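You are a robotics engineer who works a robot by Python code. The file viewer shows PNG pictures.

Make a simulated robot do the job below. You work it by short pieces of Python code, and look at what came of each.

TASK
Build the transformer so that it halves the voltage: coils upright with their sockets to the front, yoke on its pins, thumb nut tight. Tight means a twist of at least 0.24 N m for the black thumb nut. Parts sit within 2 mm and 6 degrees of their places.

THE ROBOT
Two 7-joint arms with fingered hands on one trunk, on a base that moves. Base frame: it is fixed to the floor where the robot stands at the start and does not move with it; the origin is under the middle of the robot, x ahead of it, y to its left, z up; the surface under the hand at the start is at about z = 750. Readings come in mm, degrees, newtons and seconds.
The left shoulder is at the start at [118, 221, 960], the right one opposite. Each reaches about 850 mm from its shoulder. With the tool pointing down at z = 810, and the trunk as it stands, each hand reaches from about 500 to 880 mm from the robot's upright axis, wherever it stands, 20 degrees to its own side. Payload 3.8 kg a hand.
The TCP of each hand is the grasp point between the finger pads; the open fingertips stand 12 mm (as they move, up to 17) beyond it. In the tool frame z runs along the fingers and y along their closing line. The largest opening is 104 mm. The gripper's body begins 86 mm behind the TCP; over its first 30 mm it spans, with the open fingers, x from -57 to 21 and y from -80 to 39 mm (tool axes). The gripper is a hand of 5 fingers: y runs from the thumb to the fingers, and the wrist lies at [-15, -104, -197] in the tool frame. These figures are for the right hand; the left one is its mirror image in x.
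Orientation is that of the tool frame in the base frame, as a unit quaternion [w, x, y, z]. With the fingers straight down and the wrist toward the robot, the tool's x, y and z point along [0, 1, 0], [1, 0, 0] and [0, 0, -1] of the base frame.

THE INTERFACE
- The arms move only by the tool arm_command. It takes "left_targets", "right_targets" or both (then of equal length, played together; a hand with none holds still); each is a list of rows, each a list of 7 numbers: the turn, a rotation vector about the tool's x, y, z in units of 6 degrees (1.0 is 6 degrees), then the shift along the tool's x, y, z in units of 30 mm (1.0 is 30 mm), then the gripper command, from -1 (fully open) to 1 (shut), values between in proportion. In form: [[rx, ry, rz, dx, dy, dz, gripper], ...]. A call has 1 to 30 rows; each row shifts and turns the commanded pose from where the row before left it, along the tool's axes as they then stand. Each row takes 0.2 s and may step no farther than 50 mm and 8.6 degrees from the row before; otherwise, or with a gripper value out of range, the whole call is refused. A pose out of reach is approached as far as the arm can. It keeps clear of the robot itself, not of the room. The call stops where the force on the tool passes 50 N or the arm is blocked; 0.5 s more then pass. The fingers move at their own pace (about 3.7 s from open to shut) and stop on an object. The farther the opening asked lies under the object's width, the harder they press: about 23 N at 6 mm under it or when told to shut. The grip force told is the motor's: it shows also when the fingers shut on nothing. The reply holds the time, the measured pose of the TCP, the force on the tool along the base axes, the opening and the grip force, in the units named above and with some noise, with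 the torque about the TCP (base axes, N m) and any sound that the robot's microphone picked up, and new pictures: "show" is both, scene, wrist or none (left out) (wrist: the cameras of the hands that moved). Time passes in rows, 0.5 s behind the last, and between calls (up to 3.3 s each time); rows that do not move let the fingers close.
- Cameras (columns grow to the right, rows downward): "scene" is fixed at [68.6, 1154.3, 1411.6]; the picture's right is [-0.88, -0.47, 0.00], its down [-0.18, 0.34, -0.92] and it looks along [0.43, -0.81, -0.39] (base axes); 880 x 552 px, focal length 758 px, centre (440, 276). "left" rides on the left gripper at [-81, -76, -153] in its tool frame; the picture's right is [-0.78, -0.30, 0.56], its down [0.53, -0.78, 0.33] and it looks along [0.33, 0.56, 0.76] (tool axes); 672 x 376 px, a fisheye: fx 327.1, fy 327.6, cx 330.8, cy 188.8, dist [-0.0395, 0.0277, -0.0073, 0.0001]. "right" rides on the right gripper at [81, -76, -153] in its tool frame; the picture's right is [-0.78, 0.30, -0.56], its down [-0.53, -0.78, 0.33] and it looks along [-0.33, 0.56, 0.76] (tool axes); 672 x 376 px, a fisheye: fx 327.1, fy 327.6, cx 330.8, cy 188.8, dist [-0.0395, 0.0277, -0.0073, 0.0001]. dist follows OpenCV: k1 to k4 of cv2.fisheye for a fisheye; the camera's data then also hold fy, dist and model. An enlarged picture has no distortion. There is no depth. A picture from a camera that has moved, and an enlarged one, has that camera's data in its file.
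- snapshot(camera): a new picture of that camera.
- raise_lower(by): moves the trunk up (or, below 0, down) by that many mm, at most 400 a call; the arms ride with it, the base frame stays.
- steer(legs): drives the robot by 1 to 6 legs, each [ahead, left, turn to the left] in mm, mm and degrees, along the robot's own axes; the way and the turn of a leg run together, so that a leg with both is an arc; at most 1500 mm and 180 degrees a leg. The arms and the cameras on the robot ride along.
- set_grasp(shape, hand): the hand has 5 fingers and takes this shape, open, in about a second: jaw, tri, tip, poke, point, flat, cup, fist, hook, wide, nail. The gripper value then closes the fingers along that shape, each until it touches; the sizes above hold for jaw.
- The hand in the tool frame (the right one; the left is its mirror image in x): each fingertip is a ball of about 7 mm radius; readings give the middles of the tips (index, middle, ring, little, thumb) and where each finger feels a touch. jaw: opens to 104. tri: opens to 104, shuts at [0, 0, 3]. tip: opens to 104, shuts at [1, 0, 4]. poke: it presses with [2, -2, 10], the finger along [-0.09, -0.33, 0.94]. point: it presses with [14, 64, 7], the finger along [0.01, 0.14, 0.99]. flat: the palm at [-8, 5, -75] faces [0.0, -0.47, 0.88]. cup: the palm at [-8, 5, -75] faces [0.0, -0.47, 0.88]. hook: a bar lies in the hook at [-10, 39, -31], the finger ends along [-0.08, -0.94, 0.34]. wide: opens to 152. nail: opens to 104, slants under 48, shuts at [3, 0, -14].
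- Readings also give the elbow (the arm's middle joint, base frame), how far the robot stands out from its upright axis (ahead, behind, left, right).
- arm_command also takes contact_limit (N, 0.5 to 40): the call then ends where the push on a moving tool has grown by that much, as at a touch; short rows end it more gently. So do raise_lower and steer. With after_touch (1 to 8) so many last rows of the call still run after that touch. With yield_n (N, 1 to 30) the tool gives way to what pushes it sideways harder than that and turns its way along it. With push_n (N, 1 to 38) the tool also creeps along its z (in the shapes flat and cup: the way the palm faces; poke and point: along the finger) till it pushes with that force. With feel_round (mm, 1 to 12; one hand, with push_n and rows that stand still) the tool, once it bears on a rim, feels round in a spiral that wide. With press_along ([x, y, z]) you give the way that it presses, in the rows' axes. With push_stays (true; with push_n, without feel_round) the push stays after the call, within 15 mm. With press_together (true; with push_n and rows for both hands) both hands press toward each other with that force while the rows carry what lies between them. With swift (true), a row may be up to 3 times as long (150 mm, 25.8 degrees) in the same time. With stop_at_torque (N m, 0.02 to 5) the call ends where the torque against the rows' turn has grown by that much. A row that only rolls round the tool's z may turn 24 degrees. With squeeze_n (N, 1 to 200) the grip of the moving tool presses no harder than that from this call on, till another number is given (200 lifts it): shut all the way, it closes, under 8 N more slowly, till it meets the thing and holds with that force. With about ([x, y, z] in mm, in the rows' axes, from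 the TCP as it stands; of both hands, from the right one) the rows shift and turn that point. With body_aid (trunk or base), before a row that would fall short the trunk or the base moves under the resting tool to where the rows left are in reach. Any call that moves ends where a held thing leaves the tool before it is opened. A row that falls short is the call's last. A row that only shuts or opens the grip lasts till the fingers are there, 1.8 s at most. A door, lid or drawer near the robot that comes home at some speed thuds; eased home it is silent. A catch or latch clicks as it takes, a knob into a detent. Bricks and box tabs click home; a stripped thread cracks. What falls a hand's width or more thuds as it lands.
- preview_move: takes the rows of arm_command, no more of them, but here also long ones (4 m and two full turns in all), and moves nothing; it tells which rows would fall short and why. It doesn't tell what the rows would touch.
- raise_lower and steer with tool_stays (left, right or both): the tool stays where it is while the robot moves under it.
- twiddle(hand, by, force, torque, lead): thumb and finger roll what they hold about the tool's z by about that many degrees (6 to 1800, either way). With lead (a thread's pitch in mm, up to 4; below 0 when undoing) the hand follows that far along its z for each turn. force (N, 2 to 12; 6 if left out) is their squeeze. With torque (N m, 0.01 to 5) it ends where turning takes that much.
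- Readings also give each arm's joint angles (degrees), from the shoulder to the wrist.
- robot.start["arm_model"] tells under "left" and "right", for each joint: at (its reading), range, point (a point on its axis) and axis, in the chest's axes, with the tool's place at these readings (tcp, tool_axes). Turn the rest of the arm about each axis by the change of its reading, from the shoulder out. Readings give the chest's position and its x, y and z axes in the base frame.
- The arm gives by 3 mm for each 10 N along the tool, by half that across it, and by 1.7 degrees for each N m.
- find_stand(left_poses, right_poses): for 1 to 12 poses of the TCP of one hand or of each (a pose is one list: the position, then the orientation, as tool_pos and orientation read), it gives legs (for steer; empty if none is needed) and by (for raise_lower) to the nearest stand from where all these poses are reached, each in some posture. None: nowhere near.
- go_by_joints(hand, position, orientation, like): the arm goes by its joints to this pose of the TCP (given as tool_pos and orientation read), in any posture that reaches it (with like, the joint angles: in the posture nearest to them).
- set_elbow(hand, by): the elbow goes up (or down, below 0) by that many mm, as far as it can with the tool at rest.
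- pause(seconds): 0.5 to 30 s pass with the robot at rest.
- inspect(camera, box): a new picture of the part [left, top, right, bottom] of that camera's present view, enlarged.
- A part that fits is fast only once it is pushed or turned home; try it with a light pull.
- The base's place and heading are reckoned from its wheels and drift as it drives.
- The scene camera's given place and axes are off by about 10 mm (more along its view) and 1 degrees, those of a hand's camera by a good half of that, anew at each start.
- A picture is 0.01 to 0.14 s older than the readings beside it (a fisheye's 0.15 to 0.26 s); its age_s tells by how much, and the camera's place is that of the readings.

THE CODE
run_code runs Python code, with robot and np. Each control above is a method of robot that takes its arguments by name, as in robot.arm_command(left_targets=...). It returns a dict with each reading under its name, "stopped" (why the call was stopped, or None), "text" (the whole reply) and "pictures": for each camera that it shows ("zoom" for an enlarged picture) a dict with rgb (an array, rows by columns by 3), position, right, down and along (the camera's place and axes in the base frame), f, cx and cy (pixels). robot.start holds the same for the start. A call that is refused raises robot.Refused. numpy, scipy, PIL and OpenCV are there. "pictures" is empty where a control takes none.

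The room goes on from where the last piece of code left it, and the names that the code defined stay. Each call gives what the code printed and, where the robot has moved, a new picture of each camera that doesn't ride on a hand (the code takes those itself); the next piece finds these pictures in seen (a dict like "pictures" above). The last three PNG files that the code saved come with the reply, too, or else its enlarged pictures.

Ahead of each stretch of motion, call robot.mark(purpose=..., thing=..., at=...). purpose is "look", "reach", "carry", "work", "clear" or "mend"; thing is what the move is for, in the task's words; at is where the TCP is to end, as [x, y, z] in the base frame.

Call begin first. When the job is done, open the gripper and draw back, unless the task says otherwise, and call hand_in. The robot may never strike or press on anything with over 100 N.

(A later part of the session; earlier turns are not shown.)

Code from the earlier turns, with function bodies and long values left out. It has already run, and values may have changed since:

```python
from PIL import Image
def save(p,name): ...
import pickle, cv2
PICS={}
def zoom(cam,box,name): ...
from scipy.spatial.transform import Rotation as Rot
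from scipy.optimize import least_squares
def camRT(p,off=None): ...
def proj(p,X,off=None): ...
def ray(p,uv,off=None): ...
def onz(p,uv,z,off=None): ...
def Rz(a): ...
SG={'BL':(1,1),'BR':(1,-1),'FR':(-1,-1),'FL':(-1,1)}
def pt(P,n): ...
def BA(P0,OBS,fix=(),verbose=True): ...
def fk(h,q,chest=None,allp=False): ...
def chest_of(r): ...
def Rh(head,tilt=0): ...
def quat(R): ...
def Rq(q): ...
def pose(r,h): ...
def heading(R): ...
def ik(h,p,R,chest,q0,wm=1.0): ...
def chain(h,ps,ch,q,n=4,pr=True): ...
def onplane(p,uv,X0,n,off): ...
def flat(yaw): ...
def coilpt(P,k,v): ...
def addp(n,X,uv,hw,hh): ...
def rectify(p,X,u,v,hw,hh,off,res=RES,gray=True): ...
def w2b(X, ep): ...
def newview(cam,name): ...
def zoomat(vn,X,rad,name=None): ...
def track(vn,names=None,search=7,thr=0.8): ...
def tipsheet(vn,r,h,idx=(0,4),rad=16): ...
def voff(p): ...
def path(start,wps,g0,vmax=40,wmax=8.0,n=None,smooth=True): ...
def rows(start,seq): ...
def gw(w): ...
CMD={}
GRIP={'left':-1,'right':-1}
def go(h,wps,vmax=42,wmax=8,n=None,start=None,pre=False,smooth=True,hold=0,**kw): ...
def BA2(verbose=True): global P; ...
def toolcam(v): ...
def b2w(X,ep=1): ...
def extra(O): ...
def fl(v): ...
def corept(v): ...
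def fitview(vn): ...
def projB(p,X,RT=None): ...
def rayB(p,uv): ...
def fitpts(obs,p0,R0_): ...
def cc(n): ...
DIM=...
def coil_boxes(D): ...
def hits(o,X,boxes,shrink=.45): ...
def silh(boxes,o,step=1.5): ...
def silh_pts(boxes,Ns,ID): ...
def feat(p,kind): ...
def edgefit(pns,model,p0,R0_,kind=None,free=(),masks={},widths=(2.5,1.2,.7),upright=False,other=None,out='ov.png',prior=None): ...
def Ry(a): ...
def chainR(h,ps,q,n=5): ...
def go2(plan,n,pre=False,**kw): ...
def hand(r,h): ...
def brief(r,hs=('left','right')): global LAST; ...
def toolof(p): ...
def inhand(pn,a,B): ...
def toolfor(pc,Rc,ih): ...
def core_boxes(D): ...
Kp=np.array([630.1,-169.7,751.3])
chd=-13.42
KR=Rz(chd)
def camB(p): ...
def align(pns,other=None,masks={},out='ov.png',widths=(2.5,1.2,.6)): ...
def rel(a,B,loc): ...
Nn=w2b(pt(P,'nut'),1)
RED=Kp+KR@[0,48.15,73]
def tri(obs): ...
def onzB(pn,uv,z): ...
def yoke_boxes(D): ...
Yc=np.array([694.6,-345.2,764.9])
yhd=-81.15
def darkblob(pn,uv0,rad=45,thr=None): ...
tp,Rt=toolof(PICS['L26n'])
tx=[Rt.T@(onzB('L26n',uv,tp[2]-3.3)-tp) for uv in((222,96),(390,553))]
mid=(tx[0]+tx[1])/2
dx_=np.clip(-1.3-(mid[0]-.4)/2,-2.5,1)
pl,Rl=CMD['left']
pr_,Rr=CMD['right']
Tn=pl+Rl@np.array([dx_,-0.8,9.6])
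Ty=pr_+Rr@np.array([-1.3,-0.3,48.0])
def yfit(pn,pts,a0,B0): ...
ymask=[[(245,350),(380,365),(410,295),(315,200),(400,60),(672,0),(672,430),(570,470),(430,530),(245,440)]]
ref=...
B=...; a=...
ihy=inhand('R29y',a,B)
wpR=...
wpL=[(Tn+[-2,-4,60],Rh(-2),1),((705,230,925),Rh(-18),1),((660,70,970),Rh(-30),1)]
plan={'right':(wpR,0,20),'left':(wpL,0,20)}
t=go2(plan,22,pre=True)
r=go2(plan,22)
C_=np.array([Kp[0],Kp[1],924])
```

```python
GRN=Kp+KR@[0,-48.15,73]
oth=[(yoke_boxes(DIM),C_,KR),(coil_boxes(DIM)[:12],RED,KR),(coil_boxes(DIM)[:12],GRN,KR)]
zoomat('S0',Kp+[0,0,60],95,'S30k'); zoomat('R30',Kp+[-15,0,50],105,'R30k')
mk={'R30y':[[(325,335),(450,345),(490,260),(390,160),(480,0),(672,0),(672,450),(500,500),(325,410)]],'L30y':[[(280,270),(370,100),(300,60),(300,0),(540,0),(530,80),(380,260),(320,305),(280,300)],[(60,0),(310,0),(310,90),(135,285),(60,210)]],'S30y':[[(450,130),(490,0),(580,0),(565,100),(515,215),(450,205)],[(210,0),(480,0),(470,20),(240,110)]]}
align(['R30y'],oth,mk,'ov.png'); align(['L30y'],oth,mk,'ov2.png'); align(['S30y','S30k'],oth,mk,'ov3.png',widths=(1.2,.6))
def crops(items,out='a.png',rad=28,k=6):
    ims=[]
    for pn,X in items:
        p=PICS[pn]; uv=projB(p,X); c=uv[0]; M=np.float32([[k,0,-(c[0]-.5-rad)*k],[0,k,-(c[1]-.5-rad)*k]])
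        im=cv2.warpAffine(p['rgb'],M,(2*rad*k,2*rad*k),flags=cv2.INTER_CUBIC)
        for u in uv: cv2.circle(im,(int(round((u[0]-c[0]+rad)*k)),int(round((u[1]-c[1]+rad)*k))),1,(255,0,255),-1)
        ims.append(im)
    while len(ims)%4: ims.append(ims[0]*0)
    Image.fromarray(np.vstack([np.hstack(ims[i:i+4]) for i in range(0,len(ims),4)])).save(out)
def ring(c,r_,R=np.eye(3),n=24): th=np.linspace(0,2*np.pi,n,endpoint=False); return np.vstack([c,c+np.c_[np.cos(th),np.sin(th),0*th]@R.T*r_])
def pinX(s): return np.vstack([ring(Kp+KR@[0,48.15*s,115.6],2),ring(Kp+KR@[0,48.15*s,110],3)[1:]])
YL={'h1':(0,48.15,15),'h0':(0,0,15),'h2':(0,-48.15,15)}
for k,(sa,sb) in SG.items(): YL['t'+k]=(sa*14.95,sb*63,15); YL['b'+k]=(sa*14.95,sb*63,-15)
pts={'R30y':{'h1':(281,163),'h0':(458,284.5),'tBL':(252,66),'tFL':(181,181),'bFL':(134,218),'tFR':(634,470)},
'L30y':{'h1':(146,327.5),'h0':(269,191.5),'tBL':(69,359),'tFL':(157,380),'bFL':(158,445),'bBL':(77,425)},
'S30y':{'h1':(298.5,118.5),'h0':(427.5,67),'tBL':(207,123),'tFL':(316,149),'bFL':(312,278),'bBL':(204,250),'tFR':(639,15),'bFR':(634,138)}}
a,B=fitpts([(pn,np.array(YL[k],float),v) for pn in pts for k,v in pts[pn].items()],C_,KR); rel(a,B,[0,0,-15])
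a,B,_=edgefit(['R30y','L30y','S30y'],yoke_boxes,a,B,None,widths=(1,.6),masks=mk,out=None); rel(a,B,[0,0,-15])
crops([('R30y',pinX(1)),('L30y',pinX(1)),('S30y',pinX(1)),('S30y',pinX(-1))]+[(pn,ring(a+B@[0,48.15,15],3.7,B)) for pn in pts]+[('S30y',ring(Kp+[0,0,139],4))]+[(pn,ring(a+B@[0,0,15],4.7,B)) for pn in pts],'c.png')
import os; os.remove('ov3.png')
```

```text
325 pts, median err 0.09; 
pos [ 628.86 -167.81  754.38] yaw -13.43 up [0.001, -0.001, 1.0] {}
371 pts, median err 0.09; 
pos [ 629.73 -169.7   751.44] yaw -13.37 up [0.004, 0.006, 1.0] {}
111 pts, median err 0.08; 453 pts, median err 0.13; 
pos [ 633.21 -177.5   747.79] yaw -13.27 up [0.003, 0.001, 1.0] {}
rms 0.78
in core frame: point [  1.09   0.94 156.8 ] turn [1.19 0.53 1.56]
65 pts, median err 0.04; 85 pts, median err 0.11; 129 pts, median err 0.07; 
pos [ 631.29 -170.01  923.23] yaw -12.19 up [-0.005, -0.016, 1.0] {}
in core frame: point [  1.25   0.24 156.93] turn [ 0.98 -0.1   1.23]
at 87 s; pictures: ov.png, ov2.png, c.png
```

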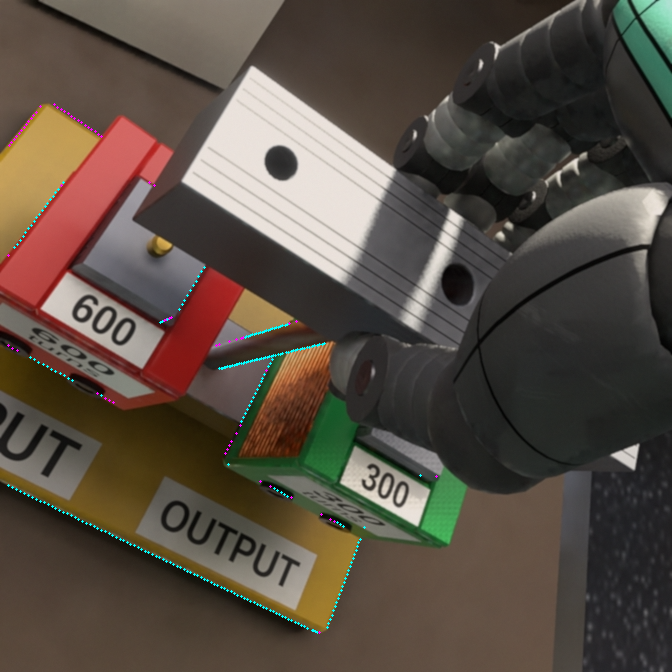

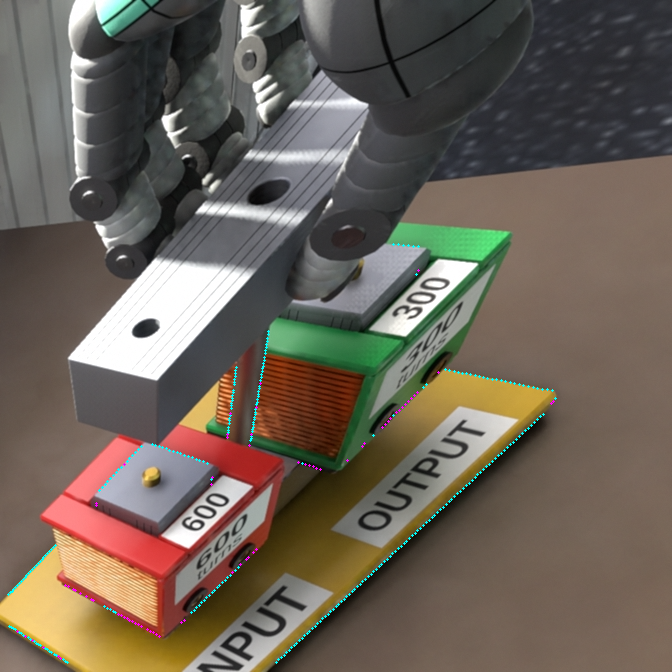

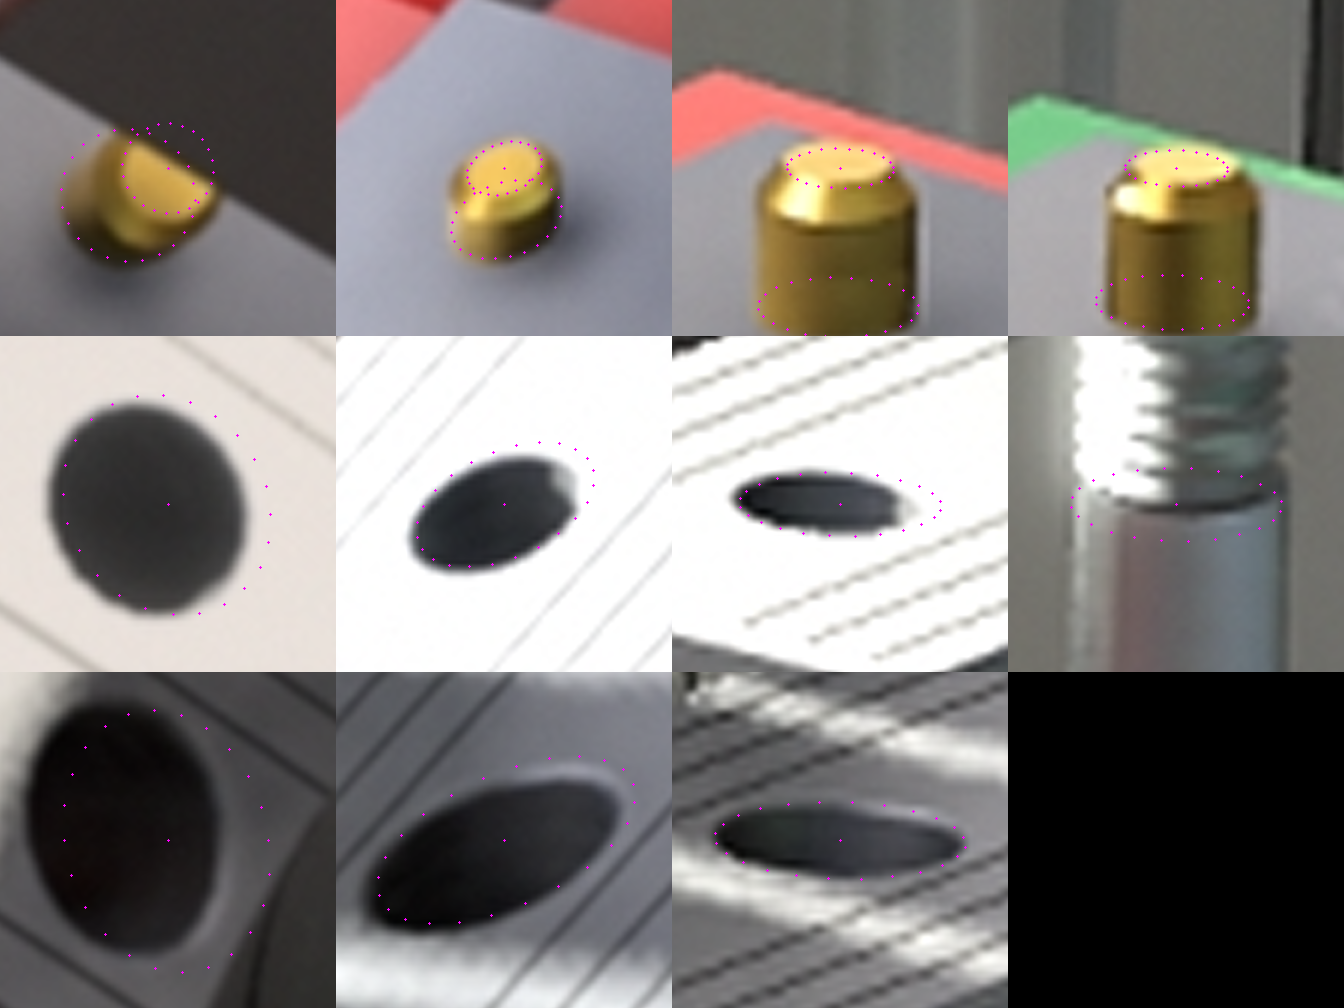

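```python
for sub in (['R30y'],['L30y'],['L30y','S30y'],['R30y','S30y'],['R30y','L30y']):
    a1,B1=fitpts([(pn,np.array(YL[k],float),v) for pn in sub for k,v in pts[pn].items()],C_,KR); print(sub,end=' '); rel(a1,B1,[0,0,-15])
def localBA(ypts,kpts,ties,rods,a0,B0):
    pns=list(ypts); tn=sorted({k for v in ties.values() for k in v}); T0=[tri([(pn,ties[pn][k]) for pn in ties if k in ties[pn]])[0] for k in tn]
    def un(x):
        cams={}
        for i,pn in enumerate(pns):
            R,t=camB(PICS[pn]); v=x[10+6*i:16+6*i]; M=Rot.from_rotvec(np.radians(v[3:])).as_matrix(); c=Kp+[0,0,120]; cams[pn]=(M@R,M@(t-c)+c+v[:3])
        return a0+x[:3],Rot.from_rotvec(np.radians(x[3:6])).as_matrix()@B0,x[6:10],cams,dict(zip(tn,np.array(T0)+x[10+6*len(pns):].reshape(-1,3)))
    def res(x):
        a,B,dd,cams,T=un(x); o=[]
        for pn in pns:
            p=PICS[pn]; R,t=cams[pn]
            def d_(uv): d=R@np.array([(uv[0]-p['cx'])/p['f'],(uv[1]-p['cy'])/p['f'],1]); return d/np.linalg.norm(d)
            for k,uv in ypts[pn].items():
                X=np.array(YL[k],float); X=X+np.sign(X)*([dd[0],dd[1],dd[2]] if k[0]!='h' else [0,dd[3],dd[2]]); o+=list(np.cross(a+B@X-t,d_(uv))/.2)
            for X,uv in kpts.get(pn,[]): o+=list(np.cross(Kp+KR@X-t,d_(uv))/.12)
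            for k,uv in ties.get(pn,{}).items(): o+=list(np.cross(T[k]-t,d_(uv))/.25)
            for uv in rods.get(pn,[]): n=np.cross(d_(uv),[0,0,1.]); o.append((Kp-t)@n/np.linalg.norm(n)/.15)
        v=x[10:10+6*len(pns)].reshape(-1,6)
        return np.r_[o,dd/.3,(v/[3,3,3,.3,.3,.3]).ravel()]
    s=least_squares(res,np.zeros(10+6*len(pns)+3*len(tn)),loss='soft_l1',f_scale=1.5); a,B,dd,cams,T=un(s.x)
    print('rms',np.sqrt(np.mean(s.fun**2)).round(2),'dims',dd,'sd',np.sqrt(np.diag(np.linalg.inv(s.jac.T@s.jac)))[:6]); print(s.x[10:10+6*len(pns)].reshape(-1,6)); rel(a,B,[0,0,-15-dd[2]]); return a,B,cams
kp={'R30y':[((0,48.15,115.7),projB(PICS['R30y'],Kp+KR@[0,48.15,115.6])[0]+[0,.5])],'L30y':[((0,48.15,115.7),projB(PICS['L30y'],Kp+KR@[0,48.15,115.6])[0]+[.3,-.2])],
 'S30y':[((0,48.15,115.7),projB(PICS['S30y'],Kp+KR@[0,48.15,115.6])[0]+[-.3,-.7]),((0,-48.15,115.7),projB(PICS['S30y'],Kp+KR@[0,-48.15,115.6])[0]+[1.5,-.7])]}
ties={'R30y':{'rFL':(41,306),'rBL':(69,272),'rBR':(165,337),'rFR':(141,372),'gFL':(339,484),'gBL':(356,444),'gBR':(431,485),'gFR':(418,527),'oBL':(166,478),'oBR':(317,555),'oFR':(296,609),'oFL':(137,532)},
'L30y':{'rFL':(188,547),'rBL':(162,535),'rBR':(223,477),'rFR':(253,487),'gFL':(404,338),'gBL':(369,329),'gBR':(434,259),'gFR':(479,264),'oBL':(332,530),'oBR':(459,408),'oFR':(519,420),'oFL':(383,548)},
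'S30y':{'rFL':(356,522),'rBR':(395,475),'rFR':(437,487),'gFL':(613,402),'gBL':(571,390),'gBR':(645,353),'gFR':(686,364)}}
rods={'S30y':[(429,275),(424.5,440)]}
a,B,cams=localBA(pts,kp,ties,rods,a,B)
```

```text
rms 0.17
['R30y'] in core frame: point [  3.64  -0.77 152.27] turn [ 0.28 -0.47  1.16]
rms 0.49
['L30y'] in core frame: point [  0.96   0.7  156.42] turn [1.13 1.33 1.48]
rms 0.41
['L30y', 'S30y'] in core frame: point [  0.59   1.23 157.37] turn [0.98 0.78 1.36]
rms 0.86
['R30y', 'S30y'] in core frame: point [  1.28   0.87 156.85] turn [1.16 0.09 1.55]
rms 0.67
['R30y', 'L30y'] in core frame: point [  2.04   0.5  154.73] turn [1.84 0.53 1.85]
rms 0.87 dims [-0.23  0.08 -0.14  0.09] sd [0.24 0.38 0.25 0.17 0.28 0.17]
[[-0.71  0.91  3.71  0.05 -0.17  0.27]
 [-0.05  0.44  0.76  0.04  0.05  0.14]
 [ 1.38 -2.9  -1.35  0.    0.18  0.18]]
in core frame: point [  1.58   0.37 156.93] turn [0.96 0.53 1.58]
at 87 s; pictures: none, as the robot has not moved
```

```python
def nudge(h,about,shift,turn):
    p_,R_=CMD[h]; M=Rot.from_rotvec(np.radians(KR@np.array(turn,float))).as_matrix()
    return about+M@(p_-about)+KR@np.array(shift,float),M@R_
p1,R1=nudge('right',a-[0,0,15],[-1.2,-0.5,-5.5],[-.9,-.3,-1.5])
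robot.mark(purpose="carry",thing="yoke",at=fl(p1-[0,0,41]))
r=go('right',[(p1,R1,1)],n=3,hold=1)
def shots(i,C,rad=(72,75,62)):
    newview('left','L%d'%i); newview('right','R%d'%i); zoomat('R%d'%i,C+[0,10,-15],rad[0],'R%dy'%i); zoomat('L%d'%i,C+[0,10,-45],rad[1],'L%dy'%i); zoomat('S0',C-[0,0,35],rad[2],'S%dy'%i)
shots(31,C_)
```

```text
t 89.1 stopped: None
right [ 632.7 -162.   918.7] head -11.6 z [-0.02, -0.016, -1.0] F [-0.2, -0.3, -7.8] M [0.03, -0.02, 0.0] w 20.2 gf 21.4 q [95.4, 54.4, -90.8, 120.3, -129.0, 82.1, -99.6]
  tips [[6.0, 17.4, 4.3], [-11.8, 16.3, 3.1], [-27.5, 15.5, -0.2], [-41.6, 15.1, -11.5], [0.8, -21.8, 2.6]] 
  touch [[6.3, 13.1, 3.4], [-10.6, 11.6, 4.6], [-26.7, 11.3, 0.2], [-42.0, 9.9, -12.3], [0.0, -17.4, 2.8]] mean F None
   right joints allow a turn about the tool's z of : [300.0, -50.0]
at 89 s; pictures: scene, R31y.png, L31y.png, S31y.png
```

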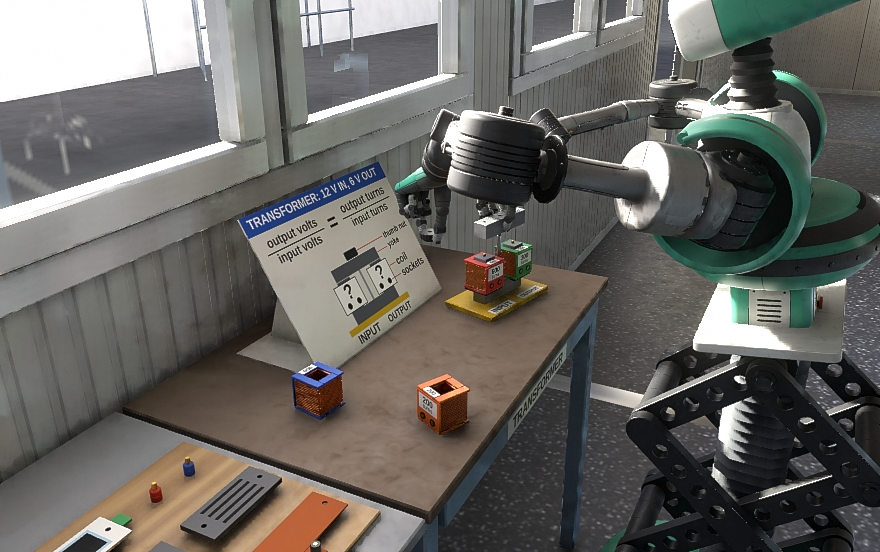

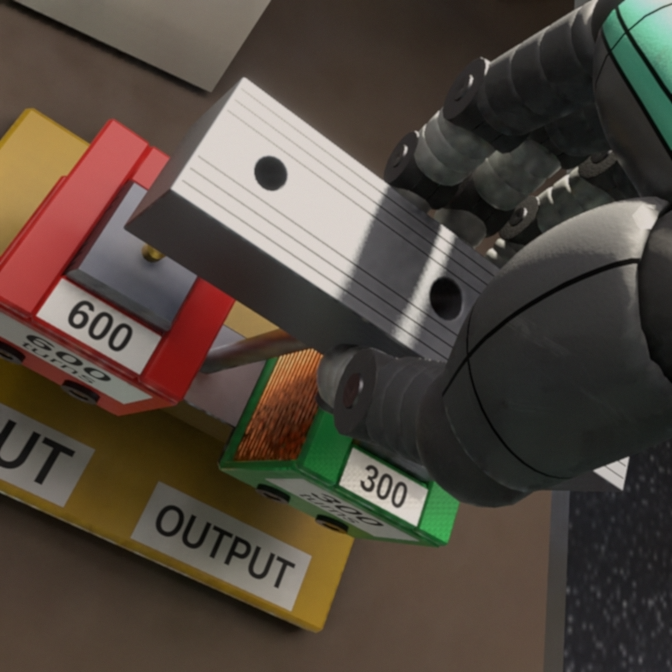

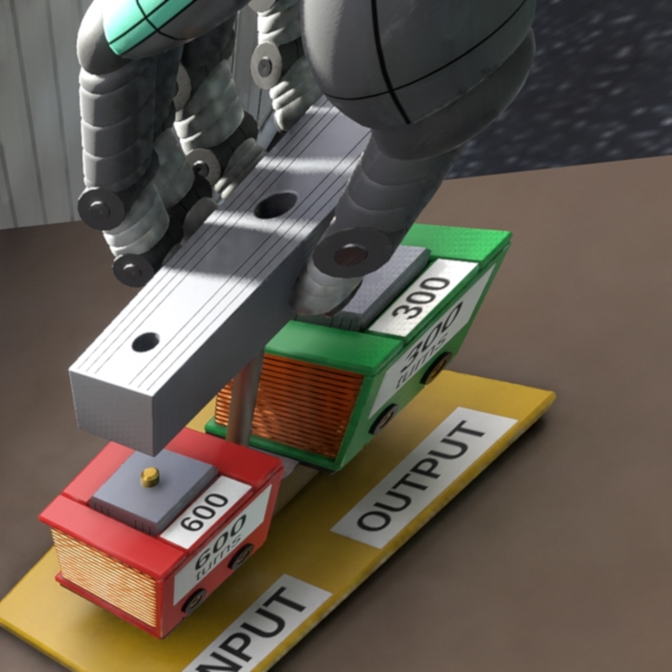

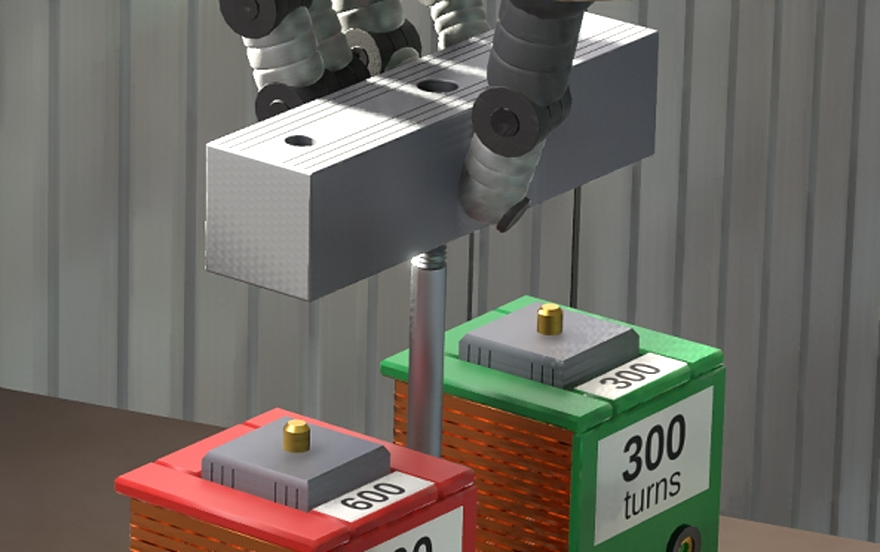

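```python
a30=a.copy()
PICS['S31y']['RT']=cams['S30y']; PICS['L31y']['RT']=cams['L30y']
oth[0]=(yoke_boxes(DIM),C_-[0,0,5],KR); mk['R31y']=[np.array(mk['R30y'][0])+[-11,12]]
align(['R31y'],oth,mk,None)
pts={'R31y':{'h1':(271,173.5),'h0':(447.5,298.5),'tBL':(244,77),'tFL':(171,190),'bFL':(125,228),'tFR':(623,490)},
'L31y':{'h1':(146,342),'h0':(276,206),'tBL':(70,371),'tFL':(153,396),'bFL':(154,459),'bBL':(77,436)},
'S31y':{'h1':(300,140.5),'h0':(437,86.5),'tBL':(207,145),'tFL':(311,172),'bFL':(309,301),'bBL':(205,269),'tFR':(658,31),'bFR':(654,153),'tBR':(565,9)}}
del pts['S31y']['tBR']
kp2={'L31y':[(kp['L30y'][0][0],kp['L30y'][0][1]+[-1.3,1])],'S31y':kp['S30y']}
ties2={'R31y':{'rFL':(35,314),'rBL':(61,277),'rBR':(161,339),'rFR':(138,376),'gFL':(337,486),'gBL':(352,446),'gBR':(428,485),'gFR':(417,527),'oBL':(159,483),'oBR':(311,556),'oFR':(292,611),'oFL':(132,538)},
'L31y':{k:(v[0]-1,v[1]+.7) if k[0]=='r' else v for k,v in ties['L30y'].items()},'S31y':ties['S30y']}
a,B,cams2=localBA(pts,kp2,ties2,{'S31y':rods['S30y']},a30-[0,0,5],KR)
for sub in (['L31y','S31y'],['R31y','S31y']):
    a1,B1=fitpts([(pn,np.array(YL[k],float),v) for pn in sub for k,v in pts[pn].items()],C_,KR); print(sub,end=' '); rel(a1,B1,[0,0,-15])
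```

```text
242 pts, median err 0.06; 
pos [ 629.54 -169.54  753.4 ] yaw -13.36 up [0.003, 0.002, 1.0] {}
rms 1.02 dims [-0.26  0.29 -0.14  0.22] sd [0.26 0.46 0.28 0.19 0.29 0.19]
[[-0.2   0.69  1.99 -0.15 -0.    0.15]
 [ 0.25 -0.02  0.04  0.13  0.   -0.07]
 [ 0.9  -2.08 -0.85  0.03  0.05 -0.02]]
in core frame: point [ -1.33   0.25 153.23] turn [-0.2   0.35 -1.13]
rms 0.59
['L31y', 'S31y'] in core frame: point [ -2.42   1.48 153.61] turn [-0.22  0.8  -1.21]
rms 0.52
['R31y', 'S31y'] in core frame: point [ -1.16   0.13 152.96] turn [-0.36 -0.25 -1.24]
at 89 s; pictures: none, as the robot has not moved
```

```python
p_,R_=CMD['right']; p1,R1=nudge('right',a-[0,0,15],[1.0,-0.3,0],[0,-.2,.8])
seq=[(p1-[0,0,z],R1,1) for z in [1,2.5,4,5.5,7,9,12,16,20,24,28,31,33]]
r=robot.arm_command(right_targets=rows((p_,R_),seq),contact_limit=5); brief(r,('right',))
CMD['right']=None if r['stopped'] else seq[-1][:2]
shots(32,C_-[0,0,15])
```

```text
t 92.0 stopped: None
right [ 632.2 -163.8  884.7] head -11.0 z [-0.017, -0.017, -1.0] F [-0.7, -0.8, -8.3] M [0.04, -0.04, 0.02] w 20.5 gf 20.6 q [92.1, 54.2, -92.9, 119.5, -133.3, 78.9, -98.3]
  tips [[5.4, 17.7, 3.9], [-11.8, 16.3, 3.1], [-27.8, 17.0, 0.1], [-41.7, 15.8, -12.1], [-0.4, -22.2, 3.3]] 
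  touch [[5.9, 13.2, 4.4], [-10.7, 12.0, 3.3], [-27.1, 11.4, 0.6], [-42.1, 11.5, -12.3], [0.4, -17.1, 2.0]] mean F None
   right joints allow a turn about the tool's z of : [290.0, -50.0]
at 92 s; pictures: scene, R32y.png, L32y.png, S32y.png
```

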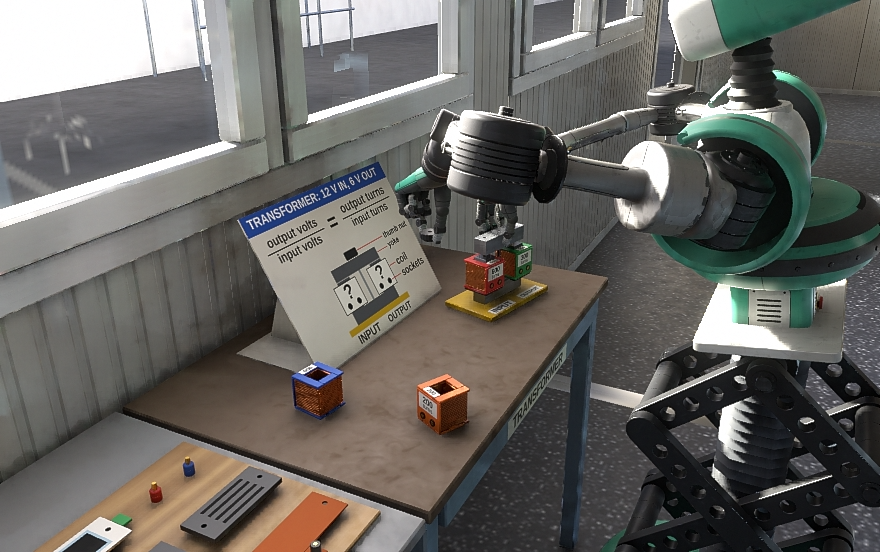

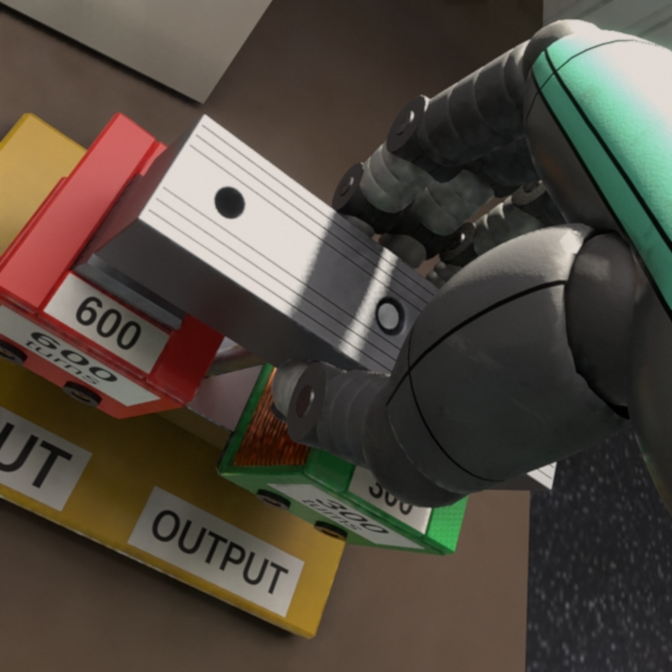

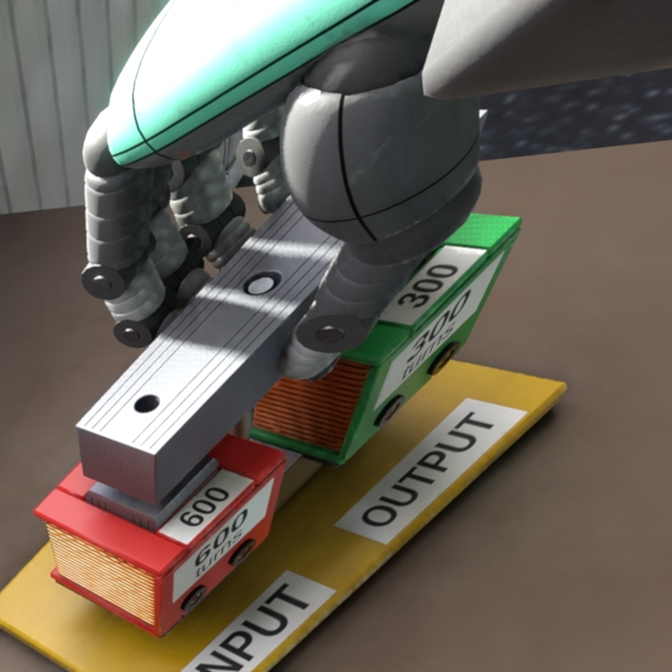

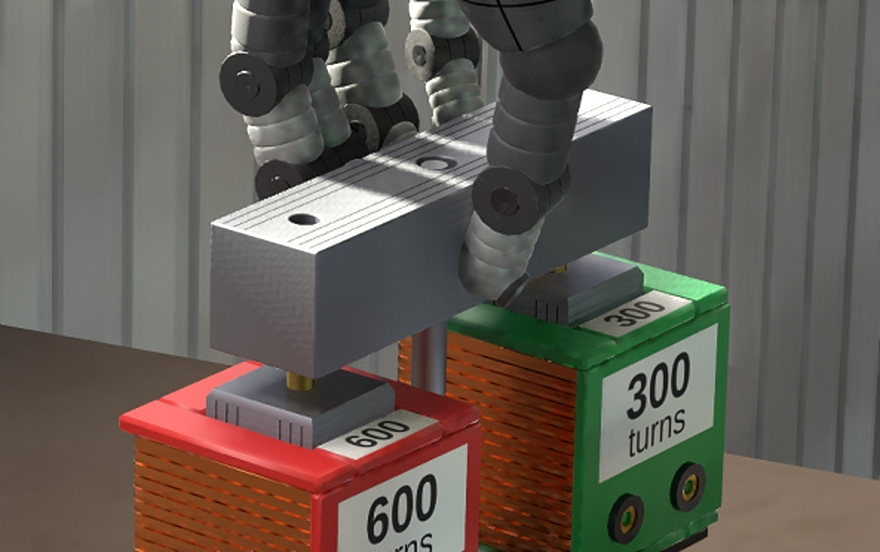

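```python
PICS['S32y']['RT']=cams2['S31y']; PICS['L32y']['RT']=cams2['L31y']
pts={'L32y':{'h1':(148,403.5),'h0':(262,284),'tBL':(78,428),'tFL':(156,453),'bFL':(156,508),'bBL':(85,477)},
'S32y':{'h1':(304,219),'h0':(437,163.5),'tBL':(211,223),'tFL':(316,252),'bFL':(313,380),'bBL':(209,347),'tFR':(653,106),'bFR':(648,228)}}
del pts['L32y']['bBL']
a,B=fitpts([(pn,np.array(YL[k],float),v) for pn in pts for k,v in pts[pn].items()],C_-[0,0,38],KR); rel(a,B,[0,0,-15])
ye=np.degrees(Rot.from_matrix(KR.T@B).as_rotvec())[2]; assert abs(ye)<1.5
p_,R_=CMD['right']; p1,R1=nudge('right',a-[0,0,15],[0,0,0],[0,0,-ye*.6])
seq=[(p1-[0,0,z],R1,1) for z in [1.5,3,4.5,6,7.5,9,10.5,11.7,12.7]]
r=robot.arm_command(right_targets=rows((p_,R_),seq),contact_limit=9); brief(r,('right',))
CMD['right']=None if r['stopped'] else seq[-1][:2]
shots(33,C_-[0,0,15])
```

```text
rms 0.41
in core frame: point [ -0.44  -0.32 119.28] turn [ 0.16  0.46 -0.38]
t 94.0 stopped: None
right [ 632.4 -162.6  876.4] head -10.6 z [-0.015, -0.023, -1.0] F [-0.9, -1.0, -3.4] M [0.04, 0.05, 0.02] w 20.4 gf 21.4 q [91.1, 53.8, -93.6, 119.1, -135.1, 78.1, -98.0]
  tips [[5.6, 17.4, 4.2], [-10.9, 16.6, 4.1], [-27.8, 17.0, 0.1], [-42.7, 15.4, -11.1], [-0.4, -22.2, 3.3]] 
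  touch [[6.0, 13.6, 3.9], [-10.8, 12.2, 3.8], [-27.7, 12.3, 0.1], [-42.5, 11.5, -12.1], [0.8, -17.7, 3.7]] mean F None
   right joints allow a turn about the tool's z of : [290.0, -50.0]
at 94 s; pictures: scene, R33y.png, L33y.png, S33y.png
```

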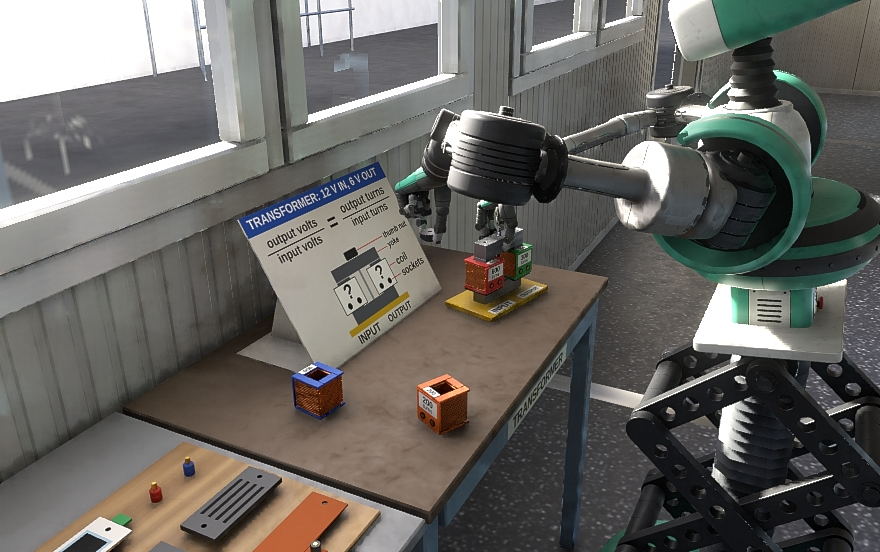

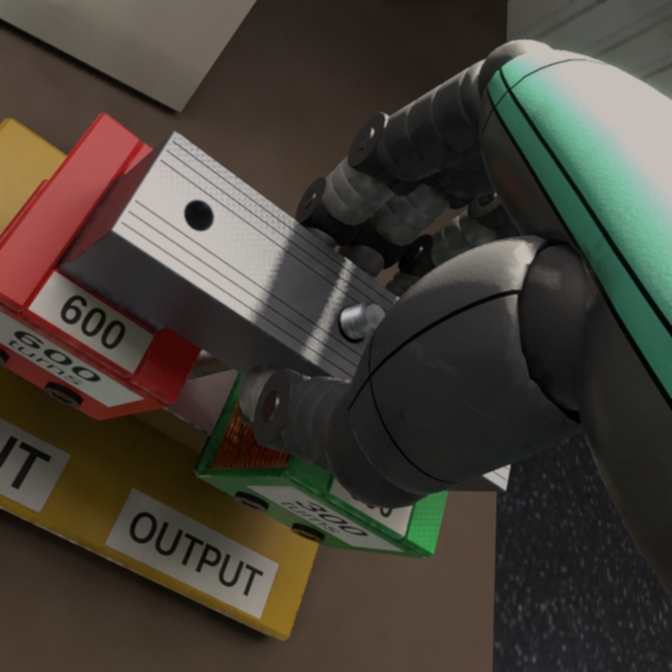

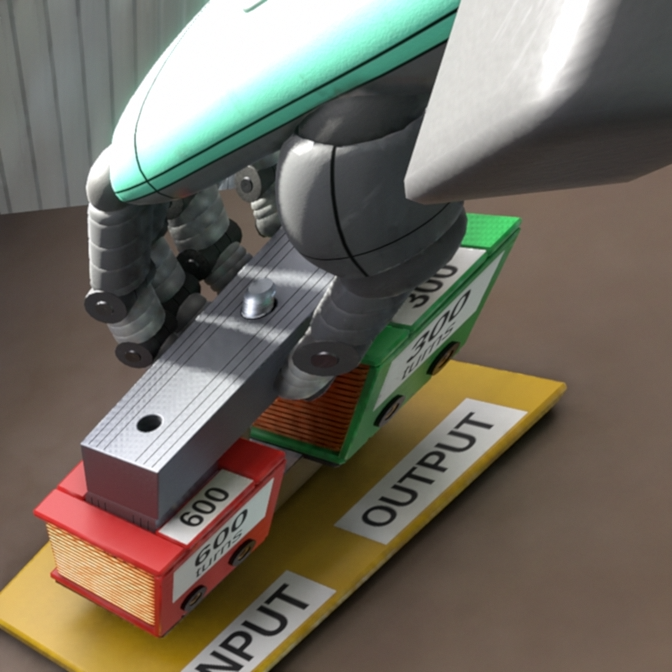

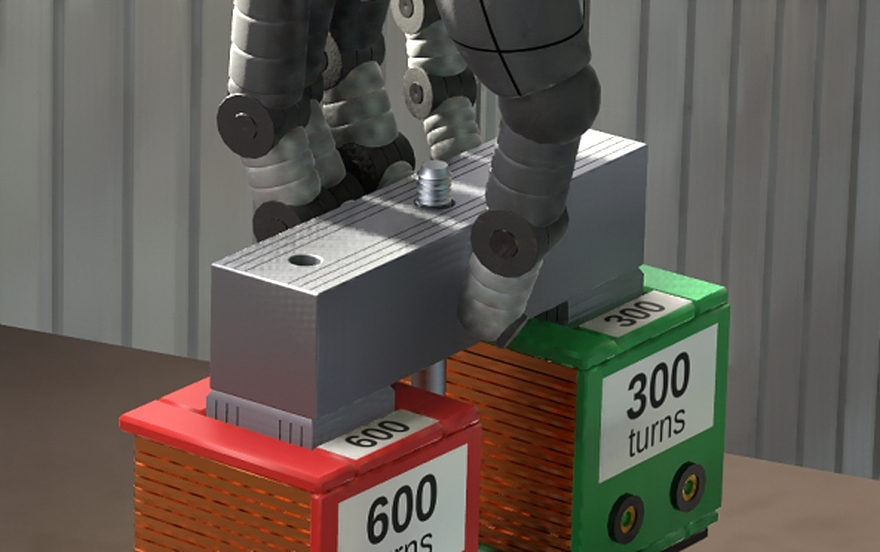

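```python
p_,R_=CMD['right']
robot.mark(purpose="clear",thing="yoke",at=[565,-385,975])
r=robot.arm_command(right_targets=[[0,0,0,0,0,0,gw(50)]]); GRIP['right']=gw(50); brief(r,('right',))
assert r['right_gripper_width']>42
CMD['right']=(np.array(r['right_tool_pos']),R_); p_=CMD['right'][0]
Tn=np.array([Kp[0]+.8,Kp[1],Kp[2]+148.8+14.4+8-1])
plan={'right':([(p_+[0,-3,45],R_,gw(62)),((565,-385,975),Rh(8),-1)],0,11),'left':([((638,-130,940),Rh(-16),1),(Tn,Rh(-13.4),1)],3,14)}
t=go2(plan,19,pre=True)
assert t.startswith('every row')
robot.mark(purpose="carry",thing="thumb nut",at=fl(Tn))
r=go2(plan,19); print(Tn)
def nshots(i,C):
    newview('left','L%d'%i); newview('right','R%d'%i); zoomat('R%d'%i,C,24,'R%dn'%i); zoomat('L%d'%i,C,34,'L%dn'%i); zoomat('S0',C,34,'S%dn'%i)
NC=Kp+[0,0,158]; nshots(34,NC)
```

```text
t 96.5 stopped: None
right [ 632.4 -162.6  876.6] head -10.6 z [-0.016, -0.024, -1.0] F [0.0, -0.2, 0.5] M [0.01, -0.01, 0.01] w 46.8 gf 0.0 q [91.1, 53.8, -93.6, 119.0, -134.9, 78.1, -98.2]
  tips [[6.3, 32.5, 4.0], [-10.9, 32.5, 3.3], [-28.0, 31.7, 0.0], [-42.8, 34.7, -12.7], [0.3, -33.2, 3.3]] 
  touch None mean F [-0.2, 0.01, -1.24]
   right joints allow a turn about the tool's z of : [290.0, -50.0]
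{'right_targets': (45, np.float64(2.4)), 'left_targets': (21, np.float64(1.4))}
every row is in reach
left fingertips at the last pose, as now bent (base frame): [[652.0, -175.0, 917.0], [632.0, -161.0, 979.0], [633.0, -145.0, 987.0], [635.0, -133.0, 992.0], [608.0, -165.0, 918.0]]
right fingertips at the last pose, as now bent (base frame): [[596.0, -376.0, 966.0], [598.0, -392.0, 966.0], [601.0, -409.0, 970.0], [605.0, -424.0, 983.0], [532.0, -391.0, 967.0]]
t 101.2 stopped: None
left [ 634.5 -169.6  922.9] head -13.2 z [0.002, 0.001, -1.0] F [0.7, -0.6, -0.5] M [0.04, 0.01, -0.02] w 29.4 gf 6.3 q [110.3, -2.5, -105.7, 82.8, 66.3, -65.9, 81.5]
  tips [[0.2, 20.6, 3.5], [9.2, -2.1, -57.9], [25.1, -3.9, -66.5], [37.3, -5.2, -70.5], [0.2, -24.4, 3.2]] 
  touch [[0.2, 16.1, 4.1], None, None, None, [0.1, -18.1, 3.4]] mean F [0.18, -0.07, 0.04]
right [ 564.  -385.5  969.1] head 7.7 z [0.003, 0.0, -1.0] F [0.1, -0.3, -0.8] M [0.06, 0.0, -0.02] w 103.0 gf 0.0 q [98.6, 101.2, -86.0, 123.6, -98.2, 57.7, -162.5]
  tips [[6.2, 56.9, 2.6], [-11.2, 59.2, 4.6], [-27.5, 60.3, -0.7], [-43.5, 57.1, -18.1], [-0.6, -59.5, 2.6]] 
  touch None mean F [-0.08, -0.04, 0.15]
   left joints allow a turn about the tool's z of : [110.0, -50.0]
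   right joints allow a turn about the tool's z of : [340.0, 0.0]
[ 630.9 -169.7  921.5]
at 101 s; pictures: scene, R34n.png, L34n.png, S34n.png
```

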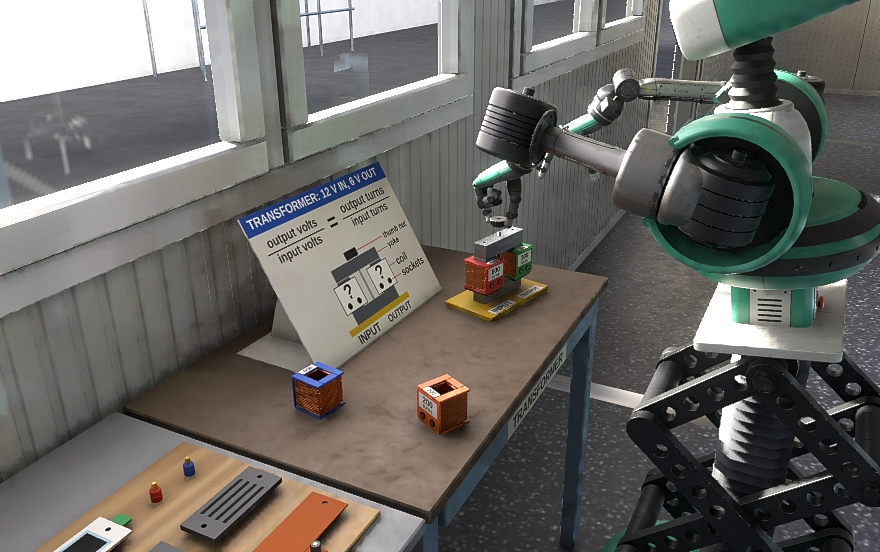

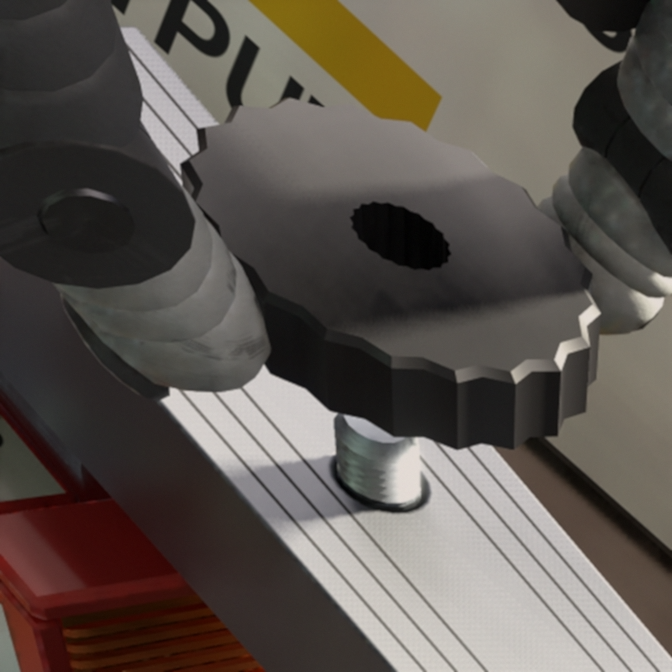

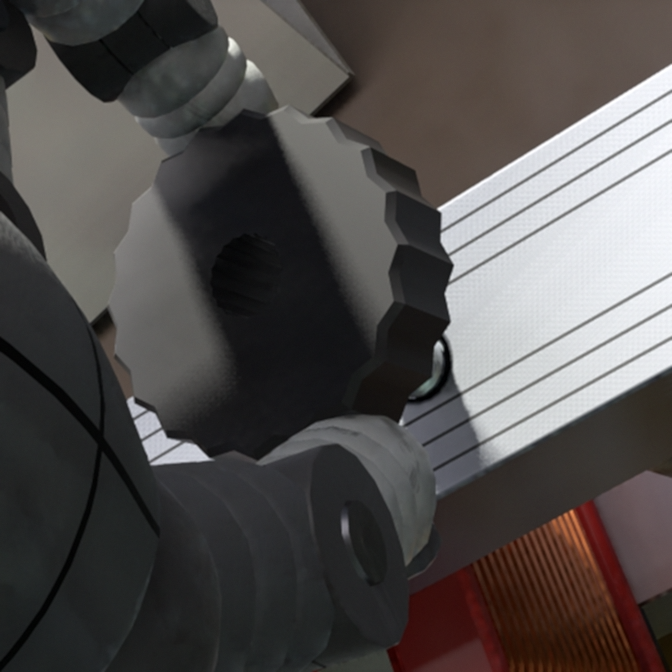

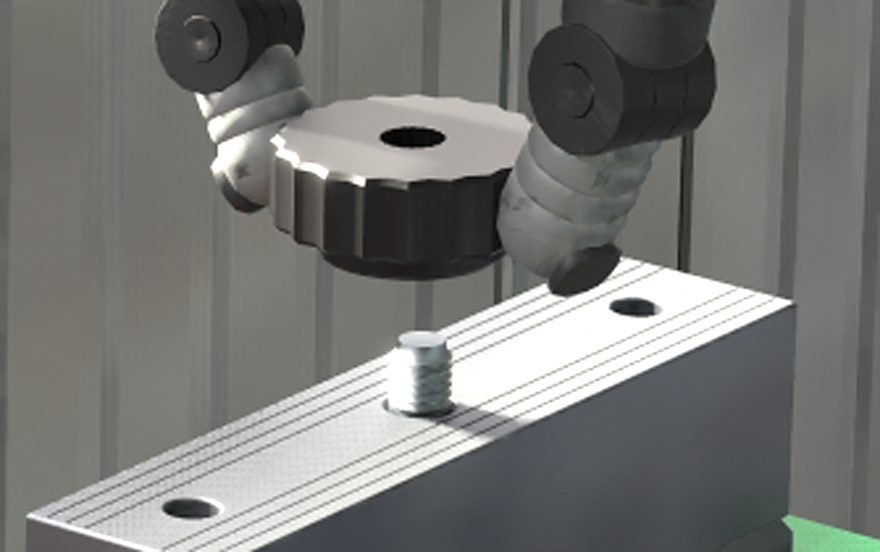

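```python
YC=Kp+[0,0,125]
zoomat('L34',YC+[0,-15,0],62,'L34k'); zoomat('R34',YC+[0,-10,0],62,'R34k'); zoomat('S0',Kp+[0,0,146],10,'S34t')
def pin_to(pns,pn,uv,X):
    """shift the camera sideways so that this pixel looks at X"""
    t,d=rayB(PICS[pn],uv); v=X-t; sh=v-d*(v@d); R,t=camB(PICS[pn])
    for q in pns: PICS[q]['RT']=(R,t+sh)
    return sh
RT_=Kp+[0,0,148.8]
print(pin_to(['S34n','S34t'],'S34n',(422.5,340.5),RT_)); print([KR.T@(onzB('S34n',uv,Kp[2]+140)-Kp) for uv in((193,509),(420,407),(635,307))])
print(pin_to(['R34n','R34k'],'R34n',(380.5,480),Kp+[0,0,140])); print(projB(PICS['R34n'],[RT_,RT_-[0,0,3]]))
X,e_=tri([('S34n',(413,137.5)),('R34n',(401,236))]); print(KR.T@(X-Kp),e_)
print(KR.T@(onzB('L34n',(247.5,275),X[2])-Kp))
```

```text
[ 0.06 -0.1   0.32]
[array([ -0.67,  48.35, 140.  ]), array([ -0.33,   0.61, 140.  ]), array([  0.78, -47.67, 140.  ])]
[-0.62 -0.87 -0.98]
[[377.4  423.49]
 [378.48 443.14]]
[  2.92  -0.88 175.24] [0.07, 0.07]
[  0.46  -1.29 175.24]
at 101 s; pictures: L34k.png, R34k.png, S34t.png
```

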